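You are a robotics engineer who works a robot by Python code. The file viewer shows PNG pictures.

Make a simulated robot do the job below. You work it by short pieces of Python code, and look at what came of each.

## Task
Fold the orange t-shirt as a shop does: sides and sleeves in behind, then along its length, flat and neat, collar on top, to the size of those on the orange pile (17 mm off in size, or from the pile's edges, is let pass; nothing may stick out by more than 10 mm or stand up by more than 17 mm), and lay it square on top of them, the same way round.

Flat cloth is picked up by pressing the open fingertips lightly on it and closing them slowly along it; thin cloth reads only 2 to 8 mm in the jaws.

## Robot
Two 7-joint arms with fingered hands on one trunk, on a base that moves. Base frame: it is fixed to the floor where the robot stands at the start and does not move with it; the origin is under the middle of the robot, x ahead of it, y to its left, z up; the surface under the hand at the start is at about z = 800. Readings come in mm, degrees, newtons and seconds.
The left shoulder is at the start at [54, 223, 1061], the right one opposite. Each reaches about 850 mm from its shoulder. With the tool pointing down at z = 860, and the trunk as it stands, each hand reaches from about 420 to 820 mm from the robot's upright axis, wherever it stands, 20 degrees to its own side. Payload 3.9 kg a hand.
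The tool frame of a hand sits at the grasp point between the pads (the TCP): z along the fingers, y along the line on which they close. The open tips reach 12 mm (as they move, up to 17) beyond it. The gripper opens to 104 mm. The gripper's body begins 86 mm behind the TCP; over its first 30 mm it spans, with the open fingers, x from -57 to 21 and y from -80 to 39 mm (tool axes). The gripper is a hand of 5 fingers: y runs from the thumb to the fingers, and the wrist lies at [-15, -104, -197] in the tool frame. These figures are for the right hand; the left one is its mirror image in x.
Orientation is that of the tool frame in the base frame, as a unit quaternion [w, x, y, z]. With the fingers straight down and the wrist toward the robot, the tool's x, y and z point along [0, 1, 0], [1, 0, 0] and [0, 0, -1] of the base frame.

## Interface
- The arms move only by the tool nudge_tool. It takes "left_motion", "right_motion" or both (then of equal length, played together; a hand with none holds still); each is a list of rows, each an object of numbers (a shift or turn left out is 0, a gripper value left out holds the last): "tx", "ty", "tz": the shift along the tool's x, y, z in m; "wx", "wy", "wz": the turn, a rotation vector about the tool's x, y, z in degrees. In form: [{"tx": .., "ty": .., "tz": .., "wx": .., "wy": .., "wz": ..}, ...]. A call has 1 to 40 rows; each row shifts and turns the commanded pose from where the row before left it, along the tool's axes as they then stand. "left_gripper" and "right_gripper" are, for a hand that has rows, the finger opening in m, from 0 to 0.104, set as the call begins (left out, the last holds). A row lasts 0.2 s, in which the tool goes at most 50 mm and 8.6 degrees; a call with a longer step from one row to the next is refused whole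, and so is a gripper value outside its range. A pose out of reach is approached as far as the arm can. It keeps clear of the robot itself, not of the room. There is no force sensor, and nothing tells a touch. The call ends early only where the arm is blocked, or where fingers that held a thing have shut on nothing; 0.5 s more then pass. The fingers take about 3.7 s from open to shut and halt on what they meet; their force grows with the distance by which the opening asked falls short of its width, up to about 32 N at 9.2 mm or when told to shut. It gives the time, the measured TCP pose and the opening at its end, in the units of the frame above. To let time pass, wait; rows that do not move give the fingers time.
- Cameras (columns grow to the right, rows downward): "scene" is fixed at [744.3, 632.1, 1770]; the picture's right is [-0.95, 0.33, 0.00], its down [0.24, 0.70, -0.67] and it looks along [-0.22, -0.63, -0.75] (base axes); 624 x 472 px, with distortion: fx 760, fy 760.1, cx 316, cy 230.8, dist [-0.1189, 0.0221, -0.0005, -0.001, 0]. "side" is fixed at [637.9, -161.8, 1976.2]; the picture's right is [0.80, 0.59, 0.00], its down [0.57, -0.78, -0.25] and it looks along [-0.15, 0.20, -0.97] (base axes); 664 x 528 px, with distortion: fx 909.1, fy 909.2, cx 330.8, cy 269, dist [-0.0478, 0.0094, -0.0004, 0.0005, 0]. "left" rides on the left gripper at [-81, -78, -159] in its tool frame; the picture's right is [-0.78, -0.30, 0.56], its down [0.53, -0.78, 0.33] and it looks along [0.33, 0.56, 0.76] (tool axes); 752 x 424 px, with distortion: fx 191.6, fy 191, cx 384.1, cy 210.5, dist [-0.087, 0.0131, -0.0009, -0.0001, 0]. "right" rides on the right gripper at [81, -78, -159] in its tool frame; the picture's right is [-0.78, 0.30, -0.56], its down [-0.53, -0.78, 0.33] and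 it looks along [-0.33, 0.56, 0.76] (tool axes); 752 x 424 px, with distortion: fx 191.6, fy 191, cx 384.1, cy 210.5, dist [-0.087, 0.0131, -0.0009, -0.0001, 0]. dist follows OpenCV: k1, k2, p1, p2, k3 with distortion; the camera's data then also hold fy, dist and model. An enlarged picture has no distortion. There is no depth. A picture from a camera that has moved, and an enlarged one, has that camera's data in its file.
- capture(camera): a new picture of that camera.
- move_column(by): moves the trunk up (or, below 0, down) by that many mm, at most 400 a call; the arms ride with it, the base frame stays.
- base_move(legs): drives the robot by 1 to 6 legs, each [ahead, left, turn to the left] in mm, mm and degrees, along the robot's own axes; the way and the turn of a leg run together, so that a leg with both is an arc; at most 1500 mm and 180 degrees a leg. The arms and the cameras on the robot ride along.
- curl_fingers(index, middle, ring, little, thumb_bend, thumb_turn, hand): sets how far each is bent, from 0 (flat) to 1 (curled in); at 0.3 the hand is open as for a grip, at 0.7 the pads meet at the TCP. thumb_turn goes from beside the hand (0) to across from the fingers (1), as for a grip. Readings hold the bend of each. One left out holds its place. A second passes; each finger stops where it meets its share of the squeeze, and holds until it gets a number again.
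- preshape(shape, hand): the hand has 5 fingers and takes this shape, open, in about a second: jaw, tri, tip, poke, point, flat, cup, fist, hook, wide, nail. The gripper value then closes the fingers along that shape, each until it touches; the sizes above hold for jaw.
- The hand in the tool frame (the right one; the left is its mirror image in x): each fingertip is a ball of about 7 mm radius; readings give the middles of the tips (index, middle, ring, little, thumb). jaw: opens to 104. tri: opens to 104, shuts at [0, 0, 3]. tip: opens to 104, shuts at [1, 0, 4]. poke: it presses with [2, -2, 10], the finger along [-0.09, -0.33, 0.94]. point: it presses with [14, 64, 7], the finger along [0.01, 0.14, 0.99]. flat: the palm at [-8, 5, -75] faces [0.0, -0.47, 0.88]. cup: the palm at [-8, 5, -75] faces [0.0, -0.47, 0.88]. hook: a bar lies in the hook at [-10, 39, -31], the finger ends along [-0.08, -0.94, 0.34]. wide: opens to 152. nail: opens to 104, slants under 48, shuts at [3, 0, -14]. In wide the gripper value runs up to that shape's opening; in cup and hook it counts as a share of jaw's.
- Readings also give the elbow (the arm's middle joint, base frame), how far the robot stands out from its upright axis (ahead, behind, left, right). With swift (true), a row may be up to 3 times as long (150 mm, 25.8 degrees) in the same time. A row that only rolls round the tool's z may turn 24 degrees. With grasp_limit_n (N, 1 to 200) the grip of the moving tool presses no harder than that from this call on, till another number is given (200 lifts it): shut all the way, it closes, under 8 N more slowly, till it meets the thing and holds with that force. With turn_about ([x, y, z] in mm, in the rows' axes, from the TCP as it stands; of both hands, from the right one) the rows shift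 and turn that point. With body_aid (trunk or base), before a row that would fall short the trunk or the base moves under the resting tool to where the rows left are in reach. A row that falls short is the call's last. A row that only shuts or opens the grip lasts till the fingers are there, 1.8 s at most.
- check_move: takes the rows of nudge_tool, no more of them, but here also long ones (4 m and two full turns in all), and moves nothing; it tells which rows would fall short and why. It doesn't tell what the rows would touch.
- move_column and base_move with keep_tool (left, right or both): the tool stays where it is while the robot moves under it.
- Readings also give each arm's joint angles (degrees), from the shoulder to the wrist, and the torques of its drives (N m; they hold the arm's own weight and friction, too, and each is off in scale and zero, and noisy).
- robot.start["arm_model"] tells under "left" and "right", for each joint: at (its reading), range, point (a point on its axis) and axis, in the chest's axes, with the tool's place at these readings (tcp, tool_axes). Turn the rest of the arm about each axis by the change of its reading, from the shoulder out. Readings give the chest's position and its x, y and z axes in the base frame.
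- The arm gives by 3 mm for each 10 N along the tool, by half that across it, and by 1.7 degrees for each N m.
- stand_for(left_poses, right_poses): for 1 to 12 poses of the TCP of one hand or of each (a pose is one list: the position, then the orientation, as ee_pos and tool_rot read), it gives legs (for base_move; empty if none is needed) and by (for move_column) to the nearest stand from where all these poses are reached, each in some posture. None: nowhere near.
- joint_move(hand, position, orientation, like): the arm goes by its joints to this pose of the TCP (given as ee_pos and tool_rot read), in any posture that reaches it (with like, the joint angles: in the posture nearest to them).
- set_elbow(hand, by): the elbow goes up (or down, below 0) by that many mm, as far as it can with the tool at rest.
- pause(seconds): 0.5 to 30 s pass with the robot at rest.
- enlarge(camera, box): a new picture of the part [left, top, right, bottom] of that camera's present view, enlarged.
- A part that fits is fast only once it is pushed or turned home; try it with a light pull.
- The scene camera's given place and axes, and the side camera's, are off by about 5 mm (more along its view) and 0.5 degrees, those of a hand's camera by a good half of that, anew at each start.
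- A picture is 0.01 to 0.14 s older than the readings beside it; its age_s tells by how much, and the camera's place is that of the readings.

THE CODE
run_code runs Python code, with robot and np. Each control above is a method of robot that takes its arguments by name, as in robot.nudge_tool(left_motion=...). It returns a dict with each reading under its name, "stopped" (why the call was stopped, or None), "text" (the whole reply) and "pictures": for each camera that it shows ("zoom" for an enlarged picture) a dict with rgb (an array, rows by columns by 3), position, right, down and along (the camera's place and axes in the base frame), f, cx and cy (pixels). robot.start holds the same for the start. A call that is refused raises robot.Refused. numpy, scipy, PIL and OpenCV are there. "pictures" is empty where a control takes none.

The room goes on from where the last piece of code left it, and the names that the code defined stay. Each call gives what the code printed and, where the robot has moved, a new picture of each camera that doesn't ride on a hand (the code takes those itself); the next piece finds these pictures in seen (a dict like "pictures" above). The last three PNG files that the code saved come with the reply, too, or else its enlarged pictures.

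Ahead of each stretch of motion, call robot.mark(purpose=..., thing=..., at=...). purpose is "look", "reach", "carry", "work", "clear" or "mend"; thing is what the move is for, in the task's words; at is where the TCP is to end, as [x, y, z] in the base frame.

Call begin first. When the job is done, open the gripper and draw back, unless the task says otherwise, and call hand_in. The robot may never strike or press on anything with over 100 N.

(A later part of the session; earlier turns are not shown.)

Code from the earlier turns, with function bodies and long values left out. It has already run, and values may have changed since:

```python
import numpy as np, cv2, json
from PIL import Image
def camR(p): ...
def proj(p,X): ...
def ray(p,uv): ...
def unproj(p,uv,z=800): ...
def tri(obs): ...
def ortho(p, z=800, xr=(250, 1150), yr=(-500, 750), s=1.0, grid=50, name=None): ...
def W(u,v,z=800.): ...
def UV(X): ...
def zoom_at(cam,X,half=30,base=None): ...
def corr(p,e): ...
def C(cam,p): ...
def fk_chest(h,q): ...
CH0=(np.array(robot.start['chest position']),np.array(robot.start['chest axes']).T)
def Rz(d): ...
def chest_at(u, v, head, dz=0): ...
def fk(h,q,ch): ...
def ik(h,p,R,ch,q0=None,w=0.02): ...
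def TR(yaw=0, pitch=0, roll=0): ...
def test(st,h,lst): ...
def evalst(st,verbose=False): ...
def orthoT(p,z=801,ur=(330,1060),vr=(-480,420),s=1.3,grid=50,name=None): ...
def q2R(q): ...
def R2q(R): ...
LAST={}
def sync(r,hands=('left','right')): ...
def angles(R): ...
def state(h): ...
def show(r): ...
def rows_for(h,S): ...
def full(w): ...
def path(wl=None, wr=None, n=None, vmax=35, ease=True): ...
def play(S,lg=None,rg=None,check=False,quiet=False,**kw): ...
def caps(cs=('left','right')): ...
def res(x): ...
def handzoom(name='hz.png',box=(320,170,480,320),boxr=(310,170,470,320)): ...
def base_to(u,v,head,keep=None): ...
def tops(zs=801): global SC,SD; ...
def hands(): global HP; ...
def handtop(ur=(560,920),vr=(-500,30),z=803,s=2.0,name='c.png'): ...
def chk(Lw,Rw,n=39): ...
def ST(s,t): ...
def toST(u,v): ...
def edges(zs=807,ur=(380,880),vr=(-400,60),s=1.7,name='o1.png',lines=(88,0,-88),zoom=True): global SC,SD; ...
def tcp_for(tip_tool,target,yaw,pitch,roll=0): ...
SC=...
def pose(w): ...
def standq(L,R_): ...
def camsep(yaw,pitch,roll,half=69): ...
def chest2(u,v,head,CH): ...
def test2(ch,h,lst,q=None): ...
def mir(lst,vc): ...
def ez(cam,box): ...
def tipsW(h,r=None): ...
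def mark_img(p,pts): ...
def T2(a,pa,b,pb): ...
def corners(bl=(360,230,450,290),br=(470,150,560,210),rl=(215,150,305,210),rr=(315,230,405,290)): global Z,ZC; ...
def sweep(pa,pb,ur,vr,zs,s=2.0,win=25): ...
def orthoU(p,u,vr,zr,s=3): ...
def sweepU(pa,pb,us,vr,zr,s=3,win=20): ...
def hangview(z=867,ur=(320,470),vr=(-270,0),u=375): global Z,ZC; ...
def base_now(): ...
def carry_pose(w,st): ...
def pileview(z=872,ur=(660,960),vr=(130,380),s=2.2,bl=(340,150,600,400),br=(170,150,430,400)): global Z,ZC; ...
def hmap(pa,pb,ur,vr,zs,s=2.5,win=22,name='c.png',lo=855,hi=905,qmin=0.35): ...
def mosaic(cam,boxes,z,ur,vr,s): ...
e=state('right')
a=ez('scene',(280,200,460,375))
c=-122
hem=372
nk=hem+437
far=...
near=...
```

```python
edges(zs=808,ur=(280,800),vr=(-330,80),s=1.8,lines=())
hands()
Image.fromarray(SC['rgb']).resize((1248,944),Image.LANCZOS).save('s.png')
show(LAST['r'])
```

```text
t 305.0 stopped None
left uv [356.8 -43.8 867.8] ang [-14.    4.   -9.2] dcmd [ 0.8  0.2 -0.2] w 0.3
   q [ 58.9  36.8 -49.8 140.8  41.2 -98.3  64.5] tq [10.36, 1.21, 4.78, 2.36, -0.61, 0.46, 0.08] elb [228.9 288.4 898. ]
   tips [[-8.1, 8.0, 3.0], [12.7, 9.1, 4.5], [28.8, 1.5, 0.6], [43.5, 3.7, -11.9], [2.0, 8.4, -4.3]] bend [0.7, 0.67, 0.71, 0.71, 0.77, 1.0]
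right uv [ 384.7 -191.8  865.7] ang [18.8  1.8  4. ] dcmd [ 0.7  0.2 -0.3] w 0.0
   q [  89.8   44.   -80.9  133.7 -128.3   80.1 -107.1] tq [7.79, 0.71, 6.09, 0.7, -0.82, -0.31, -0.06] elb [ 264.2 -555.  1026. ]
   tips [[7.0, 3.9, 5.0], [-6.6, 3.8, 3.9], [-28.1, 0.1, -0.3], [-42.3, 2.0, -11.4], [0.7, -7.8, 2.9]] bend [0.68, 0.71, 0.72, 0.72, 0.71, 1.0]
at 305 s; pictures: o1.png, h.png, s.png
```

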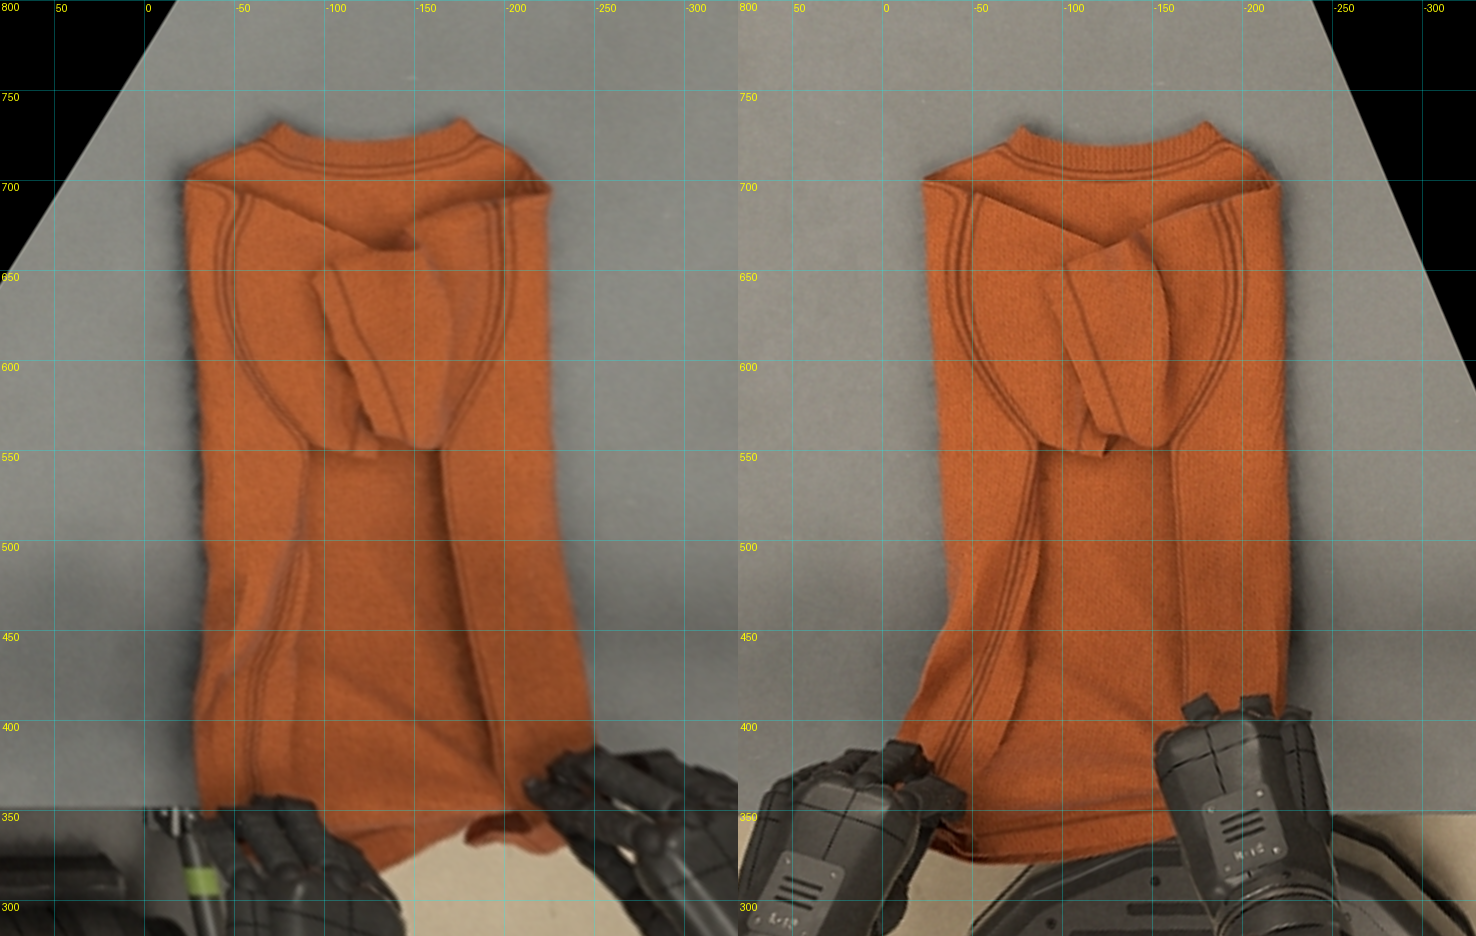

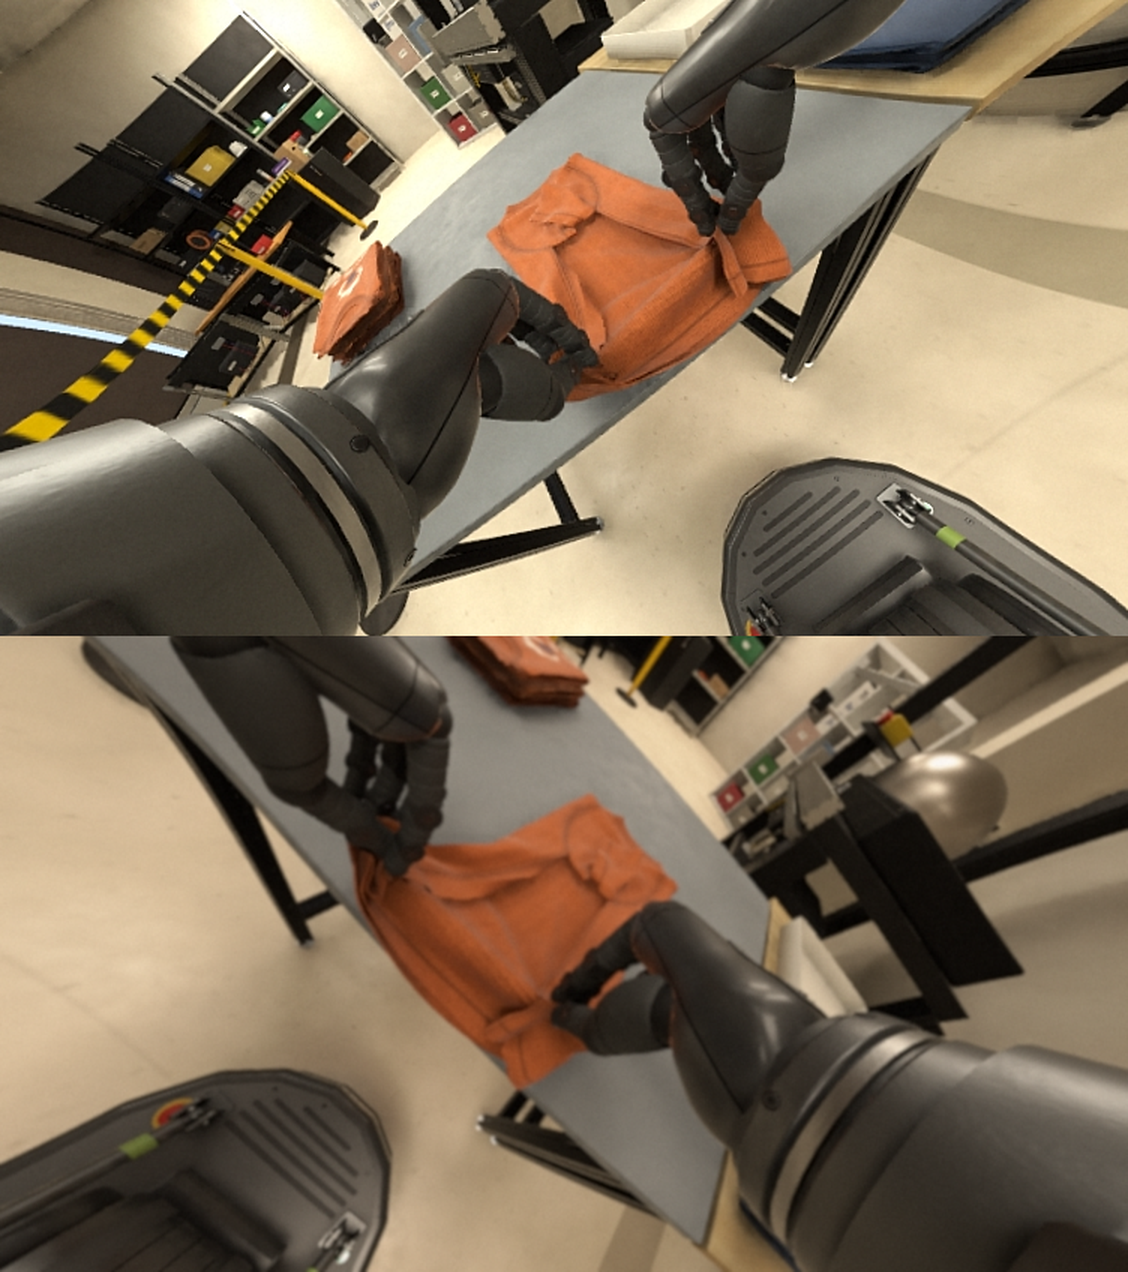

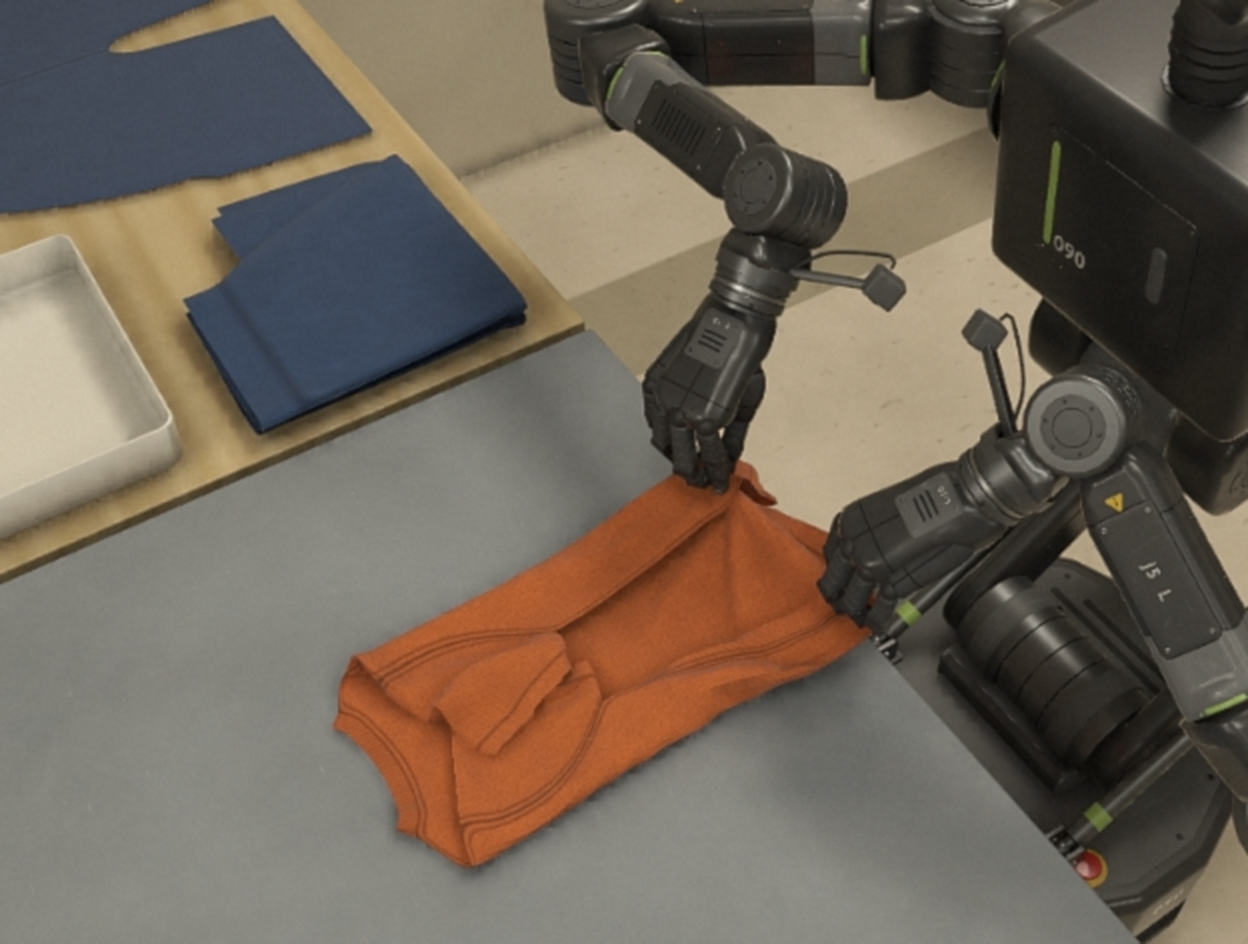

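```python
robot.mark(purpose='mend',thing='orange t-shirt hem',at=W(378,-194,816).tolist())
Lw=[(351,-42,816,-14,4,-7)]; Rw=[(378,-194,816,17,4,5)]
print(chk(Lw,Rw,n=6))
r=play(path(Lw,Rw,n=6),quiet=True)
Lw=[(351,-42,818,-14,4,-7),(352,-42,824,-14,4,-7),(356,-42,842,-14,6,-7)]; Rw=[(378,-194,818,17,4,5),(378,-194,824,17,4,5),(376,-194,842,17,6,5)]
S=path(Lw,Rw,n=6,ease=False)
# hold low while the fingers open, then rise
S={h:np.vstack([np.repeat(S[h][:1],7,0),S[h]]) for h in S}
r=play(S,lg=64,rg=64)
edges(zs=808,ur=(260,800),vr=(-330,80),s=1.8,lines=())
hands()
Image.fromarray(SC['rgb']).resize((1248,944),Image.LANCZOS).save('s.png')
```

```text
every row is in reach
True
t 309.9 stopped None
left uv [356.4 -41.9 842.4] ang [-14.1   5.8  -7. ] dcmd [0.4 0.1 0.4] w 64.4
   q [ 55.8  38.2 -54.2 141.5  33.5 -95.4  63.9] tq [10.11, 0.73, 4.59, 3.04, -0.68, 0.51, 0.1] elb [216.  294.6 888. ]
   tips [[-6.5, 39.5, 4.2], [11.7, 39.2, 3.4], [27.0, 40.0, -0.3], [43.1, 42.0, -12.5], [-0.6, -39.7, 3.5]] bend [0.45, 0.45, 0.45, 0.45, 0.45, 0.99]
right uv [ 377.2 -193.5  842.1] ang [17.   5.8  5.1] dcmd [1.2 0.5 0.1] w 62.0
   q [  84.4   45.9  -83.3  137.6 -139.7   78.9 -102.3] tq [6.98, 0.91, 5.6, 1.13, -0.98, -0.39, -0.13] elb [ 253.2 -562.7 1004. ]
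   tips [[5.4, 39.3, 4.5], [-10.7, 39.1, 4.0], [-27.0, 39.7, 1.5], [-41.5, 40.6, -12.5], [0.6, -40.0, 3.2]] bend [0.45, 0.46, 0.45, 0.46, 0.48, 0.99]
at 310 s; pictures: scene, side, o1.png, h.png, s.png
```

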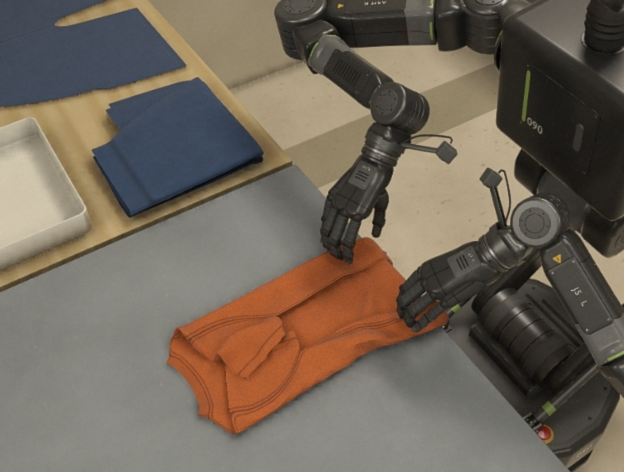

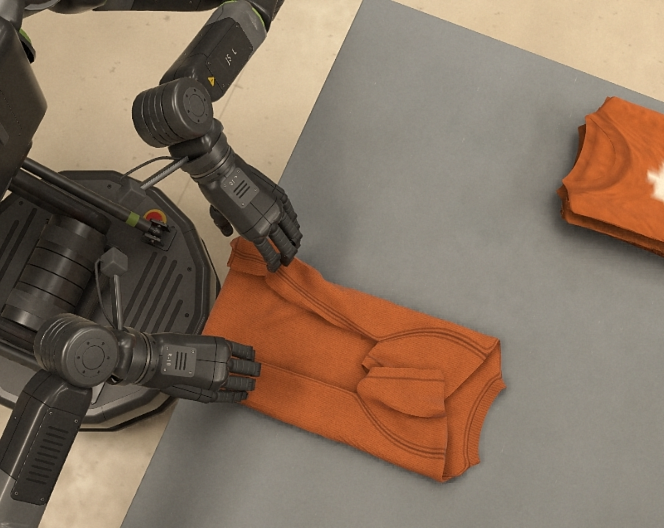

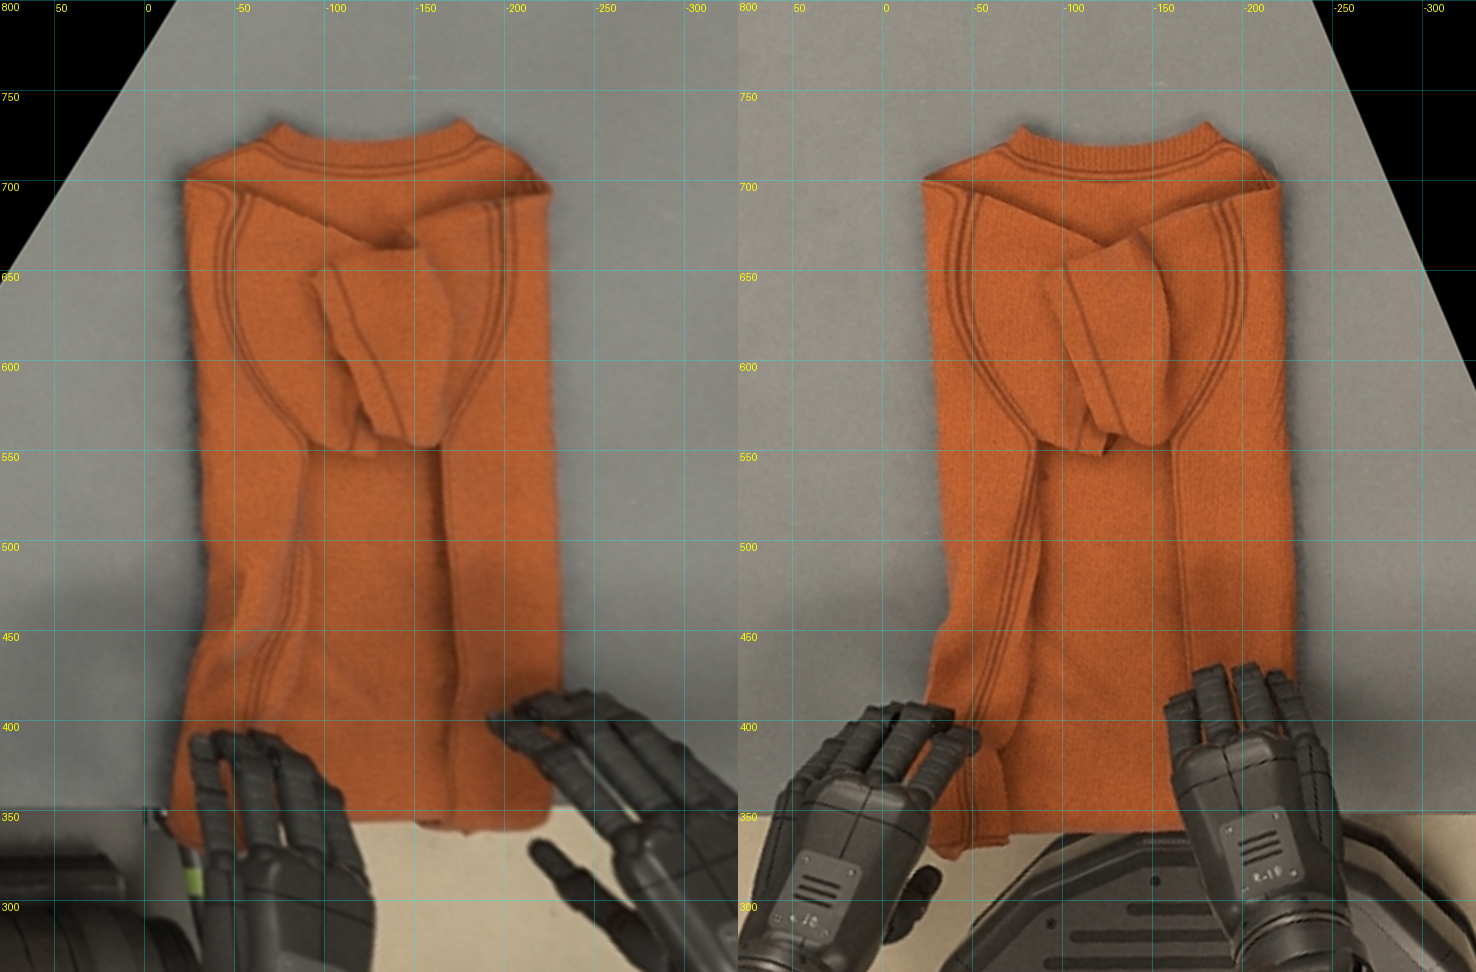

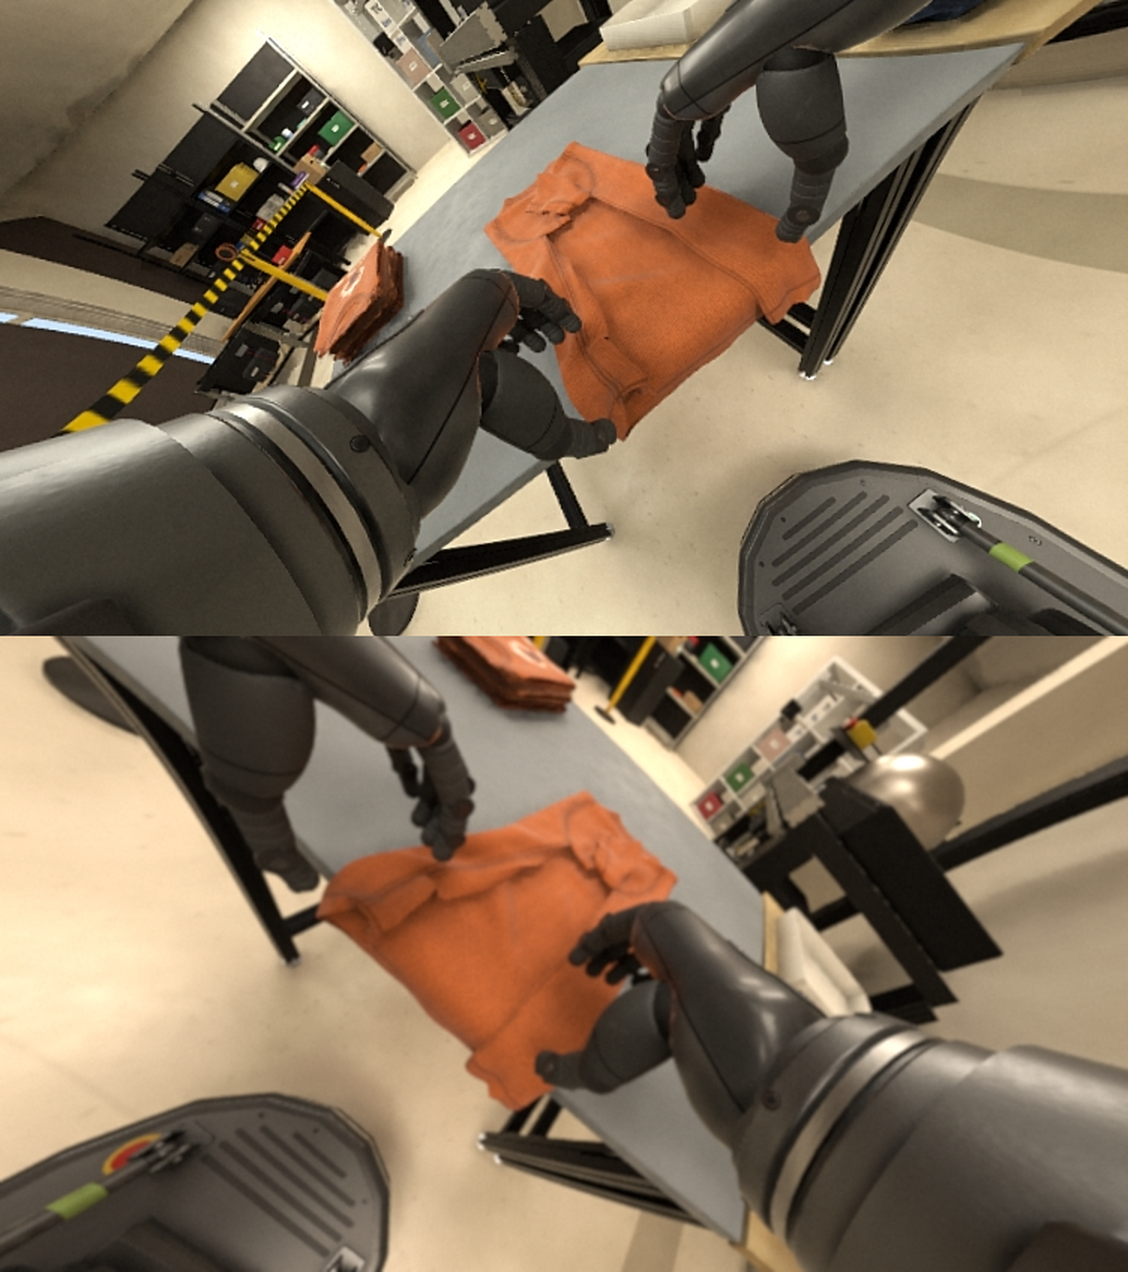

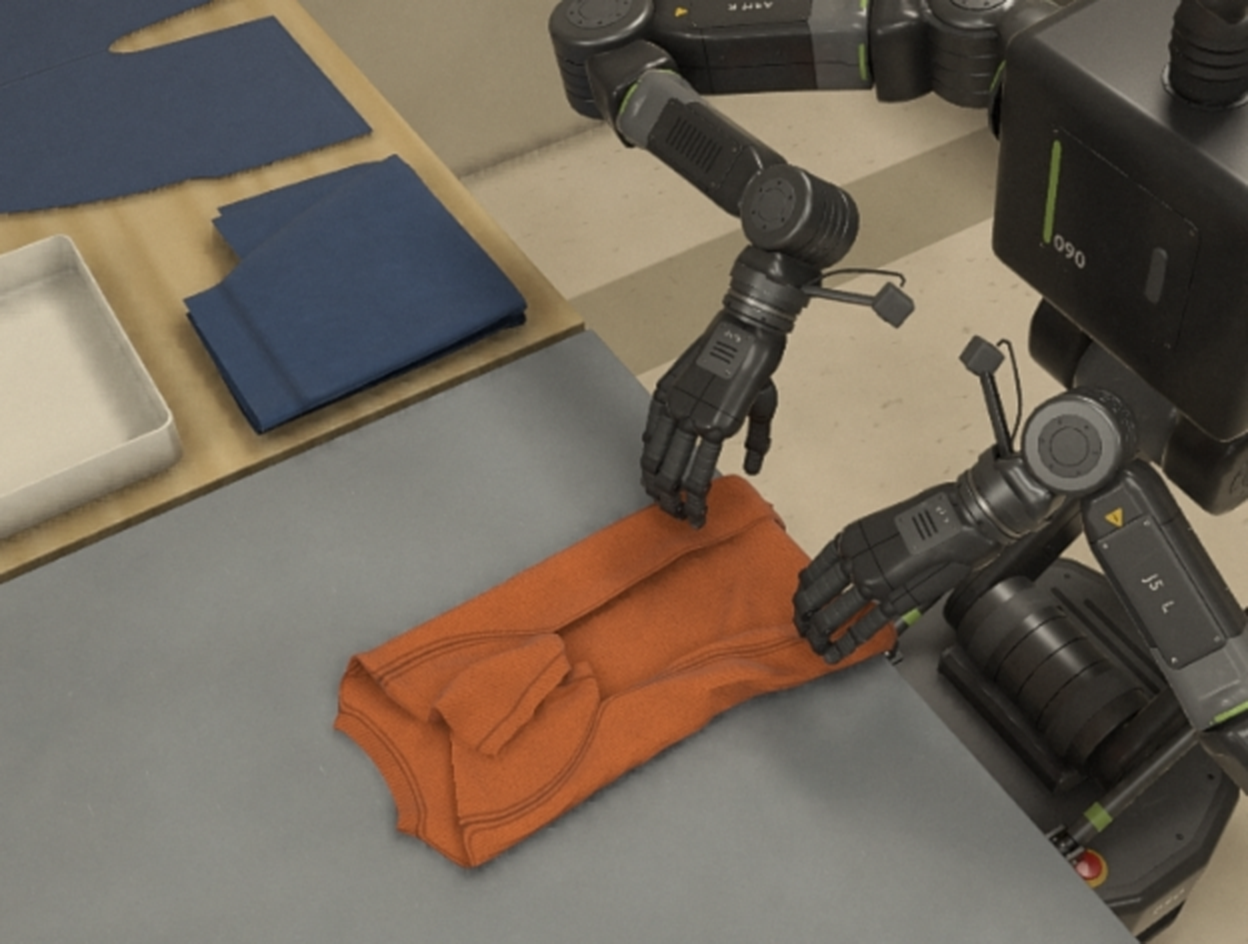

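```python
A=C('side',ez('side',(200,225,530,495))); B=C('scene',ez('scene',(150,220,460,450)))
Ia=orthoT(A,z=808,ur=(320,760),vr=(-260,10),s=2.6,grid=20); Ib=orthoT(B,z=808,ur=(320,760),vr=(-260,10),s=2.6,grid=20)
Image.fromarray(np.hstack([np.array(Ib),np.array(Ia)])).save('o1.png')
H,Q,I=hmap(A,B,(400,760),(-260,10),np.arange(798,845,1.),s=2.5,lo=800,hi=835)
```

```text
at 310 s; pictures: o1.png, c.png
```

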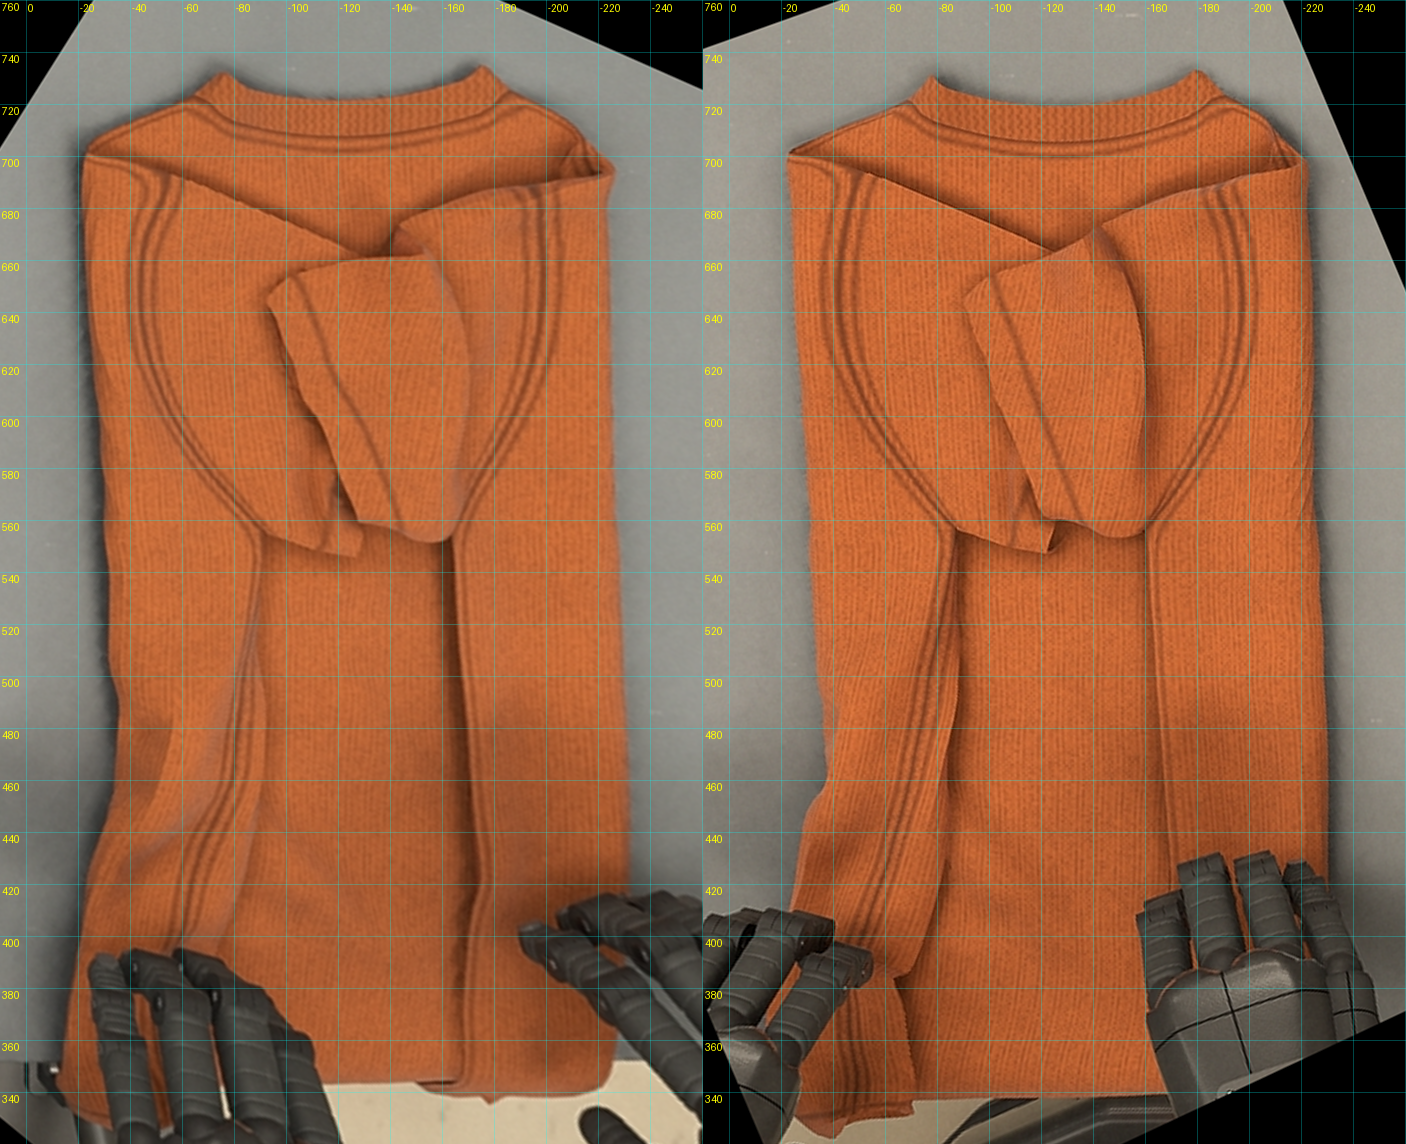

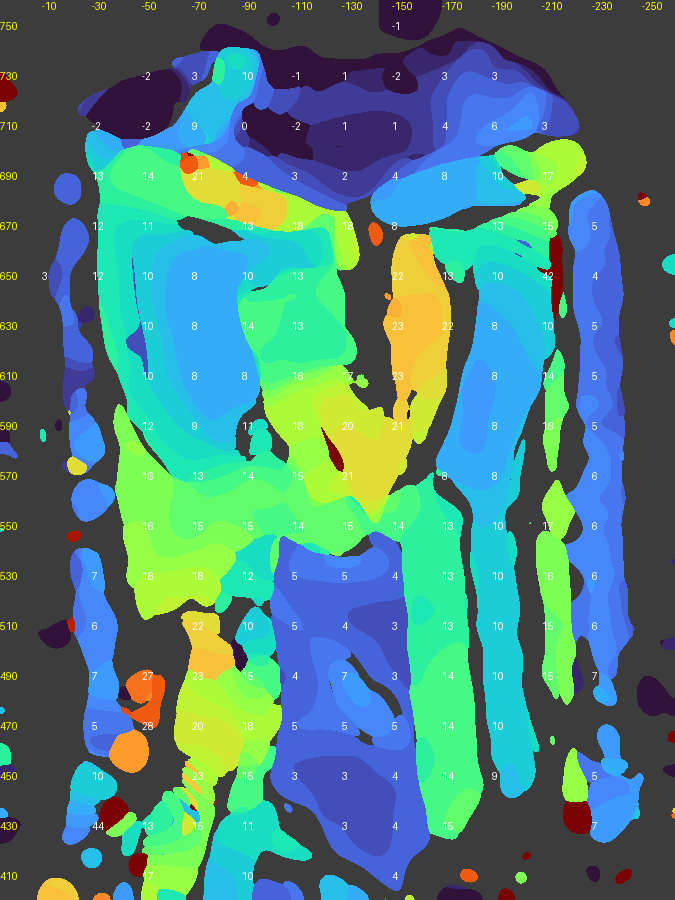

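```python
print(robot.start['arm_model']['right'])
Ls=[(640,-55,812,-20,3,-5),(714,-55,812,-20,3,-5),(690,-75,815,-70,-5,0),(690,40,815,-70,-5,0),(690,160,815,-70,-5,0),(687,76,810,-75,3,0),(687,-44,930,-75,3,0),(687,-160,828,-75,3,0),(762,-68,812,-14,2,-5),(590,-68,990,-14,2,-5),(396,-68,828,-20,2,-7),(360,-68,822,-25,0,-7)]
Rs=[(640,-200,812,15,3,5),(714,-200,812,15,3,5),(450,-200,812,30,3,0),(385,24,810,66,3,0),(385,-54,880,66,3,0),(385,-130,822,66,3,0),(762,-204,812,14,2,5),(590,-204,990,14,2,5),(396,-204,828,20,2,7),(360,-204,822,25,0,7)]
def stand_test(st,Ls,Rs):
    ch=chest2(*st,CH0); out=[]
    for h,l in(('left',Ls),('right',Rs)):
        q=LAST['r'][h+'_joint angles']; es=[]
        for (u,v,z,*o) in l:
            q,e=ik(h,W(u,v,z),TR(*o),ch,q); es.append(round(float(e),1))
        out.append(es)
    print(st,*out,sep='\n   ')
for st in [(10,-136,0),(25,-136,0),(40,-136,0),(25,-136,-5),(40,-160,-5),(60,-185,-10)]: stand_test(st,Ls,Rs)
```

```text
{'at': [114.09, 51.75, -72.57, 122.72, -101.18, 97.16, -111.75], 'range': [[-66.0, 170.0], [-23.0, 147.0], [-147.0, 147.0], [2.0, 144.0], [-164.0, 164.0], [-115.0, 115.0], [-172.0, 172.0]], 'point': [[38.3, -153.7, 0.4], [38.3, -223.2, 0.4], [93.8, -300.3, 25.3], [234.6, -468.6, 95.1], [266.2, -386.3, 139.6], [300.5, -196.8, 211.8], [340.0, -196.8, 173.5]], 'axis': [[0.0, -1.0, -0.0001], [0.4095, 0.0001, -0.9123], [0.5649, -0.7853, 0.2535], [-0.6053, -0.1855, 0.7741], [0.1666, 0.9214, 0.3511], [-0.6462, 0.3709, -0.6669], [0.7182, 0.0, -0.6959]], 'slides': [False, False, False, False, False, False, False], 'tcp': [434.2, -181.8, 33.1], 'tool_axes': [[0.0002, 1.0, 0.0003], [0.988, -0.0003, 0.1548], [0.1548, 0.0003, -0.988]]}
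(10, -136, 0)
   [0.0, 0.0, 0.0, 0.0, 0.7, 0.0, 0.0, 0.0, 0.0, 0.0, 0.0, 9.7]
   [0.0, 0.0, 0.0, 0.0, 0.0, 0.0, 0.0, 0.0, 0.0, 9.7]
(25, -136, 0)
   [0.0, 0.0, 0.0, 0.0, 0.0, 0.0, 0.0, 0.0, 0.0, 0.0, 3.8, 19.1]
   [0.0, 0.0, 0.0, 0.0, 0.0, 0.0, 0.0, 0.0, 3.8, 19.1]
(40, -136, 0)
   [0.0, 0.0, 0.0, 0.0, 0.0, 0.0, 0.0, 0.0, 0.0, 0.0, 13.5, 28.3]
   [0.0, 0.0, 0.0, 0.0, 0.0, 0.0, 0.0, 0.0, 13.5, 28.3]
(25, -136, -5)
   [0.0, 0.0, 0.0, 0.0, 0.0, 0.0, 0.0, 0.0, 0.0, 0.0, 17.4, 32.1]
   [0.0, 0.0, 0.0, 0.0, 0.0, 0.0, 0.1, 0.0, 0.0, 5.9]
(40, -160, -5)
   [0.0, 0.0, 0.0, 0.0, 0.0, 0.0, 0.0, 0.0, 0.0, 0.0, 31.4, 45.6]
   [0.0, 0.0, 0.0, 0.0, 0.0, 0.0, 0.0, 0.0, 0.0, 8.9]
(60, -185, -10)
   [0.0, 0.0, 0.0, 0.0, 0.0, 0.0, 0.0, 0.0, 0.0, 0.0, 58.8, 71.9]
   [0.0, 0.0, 0.0, 0.0, 0.0, 0.0, 0.0, 0.0, 0.0, 0.0]
at 310 s; pictures: none, as the robot has not moved
```

```python
robot.mark(purpose='mend',thing='orange t-shirt',at=W(640,-200,813).tolist())
Lw=[(400,-42,875,-14,4,-6),(500,-42,885,-15,3,-5),(592,-43,862,-15,2,-5)]
Rw=[(415,-190,875,16,4,5),(505,-187,885,15,3,5),(592,-185,862,15,2,5)]
assert chk(Lw,Rw,n=12)
r=play(path(Lw,Rw),quiet=True)
r=base_to(9,-136,0)
print(base_now())
```

```text
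every row is in reach
t 314.2 stopped None
left uv [639.6 -63.5 862.2] ang [-15.7   2.1  -5. ] dcmd [0. 0. 0.] w 64.4
   q [ 73.6  23.2 -52.   87.   45.2 -78.6  34.2] tq [16.0, -0.28, 5.75, 3.71, -0.4, 0.84, 0.08] elb [346.1 201.3 942. ]
   tips [[-6.5, 39.5, 4.2], [11.7, 39.2, 3.4], [27.0, 40.0, -0.3], [43.1, 42.0, -12.5], [-0.6, -39.7, 3.5]] bend [0.45, 0.45, 0.45, 0.45, 0.45, 0.99]
right uv [ 638.6 -204.6  862.5] ang [14.6  2.1  5. ] dcmd [0. 0. 0.] w 62.0
   q [  90.9   29.6  -79.3   87.2 -121.4   64.5 -132.5] tq [11.09, 0.09, 7.17, 0.63, -0.61, -0.69, -0.13] elb [ 353.2 -504.  1025. ]
   tips [[5.4, 39.3, 4.5], [-10.7, 39.1, 4.0], [-27.0, 39.7, 1.5], [-41.5, 40.6, -12.5], [0.6, -40.0, 3.2]] bend [0.45, 0.46, 0.45, 0.46, 0.48, 0.99]
base [42.4, -129.8, 13.2] chest [55.1, -125.8, 1066.9] moved {'left': array([ 47.6, -20.5,   0.2,  -0.7,   0.1,   0. ]), 'right': array([ 46.6, -19.6,   0.5,  -0.4,   0.1,  -0. ])}
(np.float64(11.639802541458884), np.float64(-136.05261848562802), 0.0)
at 314 s; pictures: scene, side
```

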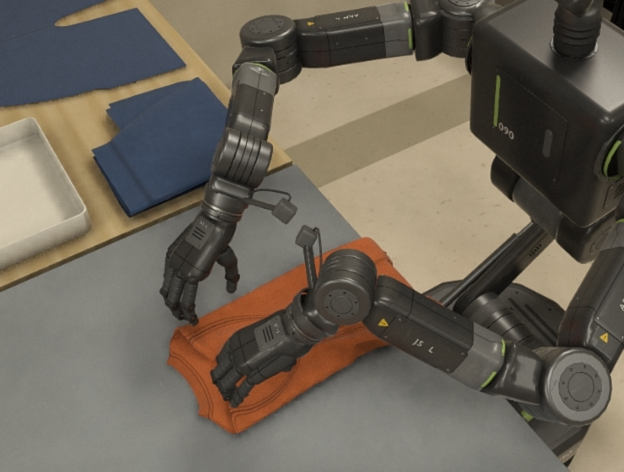

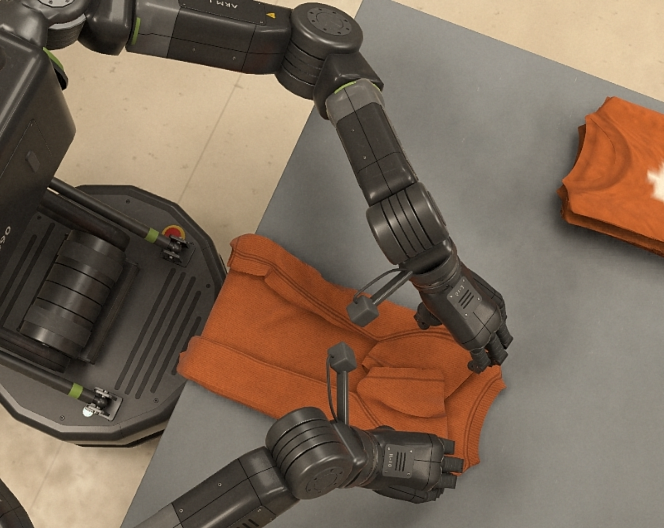

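```python
Lw=[(640,-58,828,-15,2,-4),(640,-58,813,-15,2,-4)]; Rw=[(640,-200,828,15,2,4),(640,-200,813,15,2,4)]
assert chk(Lw+[(714,-58,813,-15,2,-4)],Rw+[(714,-200,813,15,2,4)],n=12)
r=play(path(Lw,Rw,n=8))
r=play(path([(714,-58,813,-15,2,-4)],[(714,-200,813,15,2,4)],n=10))
edges(zs=808,ur=(320,860),vr=(-330,80),s=1.8,lines=())
hands()
```

```text
every row is in reach
t 316.2 stopped None
left uv [640.5 -58.2 815.5] ang [-15.2   1.9  -4.1] dcmd [ 0.5 -0.2  2.5] w 64.7
   q [ 69.1  23.7 -53.5  86.1  41.6 -74.   34. ] tq [13.92, -0.52, 3.88, 3.37, -0.14, 0.36, 0.09] elb [334.4 204.  920. ]
   tips [[-6.5, 39.5, 4.2], [11.7, 39.2, 3.4], [27.0, 40.0, -0.3], [43.1, 42.0, -12.5], [0.6, -40.5, 3.0]] bend [0.45, 0.45, 0.45, 0.45, 0.45, 0.99]
right uv [ 640.4 -199.5  815.9] ang [15.2  2.3  4. ] dcmd [0.4 0.5 2.9] w 63.0
   q [  87.    28.3  -81.8   85.4 -125.9   60.5 -131.5] tq [9.34, 0.04, 5.01, 0.69, -0.22, -0.13, -0.18] elb [ 352.9 -496.7 1003. ]
   tips [[5.4, 39.3, 4.5], [-10.7, 39.1, 4.0], [-27.7, 39.9, -0.2], [-41.5, 40.6, -12.5], [0.6, -40.0, 3.2]] bend [0.45, 0.46, 0.45, 0.46, 0.47, 0.99]
t 318.8 stopped None
left uv [714.1 -58.5 815.4] ang [-14.8   1.8  -4.1] dcmd [ 0.1 -0.5  2.4] w 63.4
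   q [ 75.7  14.8 -52.6  62.   44.3 -66.6  22.7] tq [14.94, -0.48, 3.25, 4.08, -0.42, 0.54, 0.1] elb [362.1 155.4 947. ]
   tips [[-6.4, 36.0, 3.5], [11.7, 39.2, 3.4], [26.6, 35.4, 0.3], [42.0, 37.0, -12.0], [0.0, -39.6, 2.3]] bend [0.48, 0.46, 0.48, 0.49, 0.44, 0.99]
right uv [ 714.  -199.5  815.4] ang [15.2  2.1  4.1] dcmd [0.  0.5 2.4] w 61.7
   q [  88.7   18.4  -80.6   61.2 -118.1   54.6 -146.8] tq [10.44, 0.59, 4.62, 1.15, -0.53, -0.49, -0.17] elb [ 373.7 -443.  1009. ]
   tips [[5.4, 39.3, 4.5], [-10.7, 39.1, 4.0], [-27.9, 38.6, 0.7], [-41.5, 40.6, -12.5], [0.7, -38.9, 2.4]] bend [0.45, 0.46, 0.46, 0.46, 0.49, 1.0]
at 320 s; pictures: scene, side, o1.png, h.png
```

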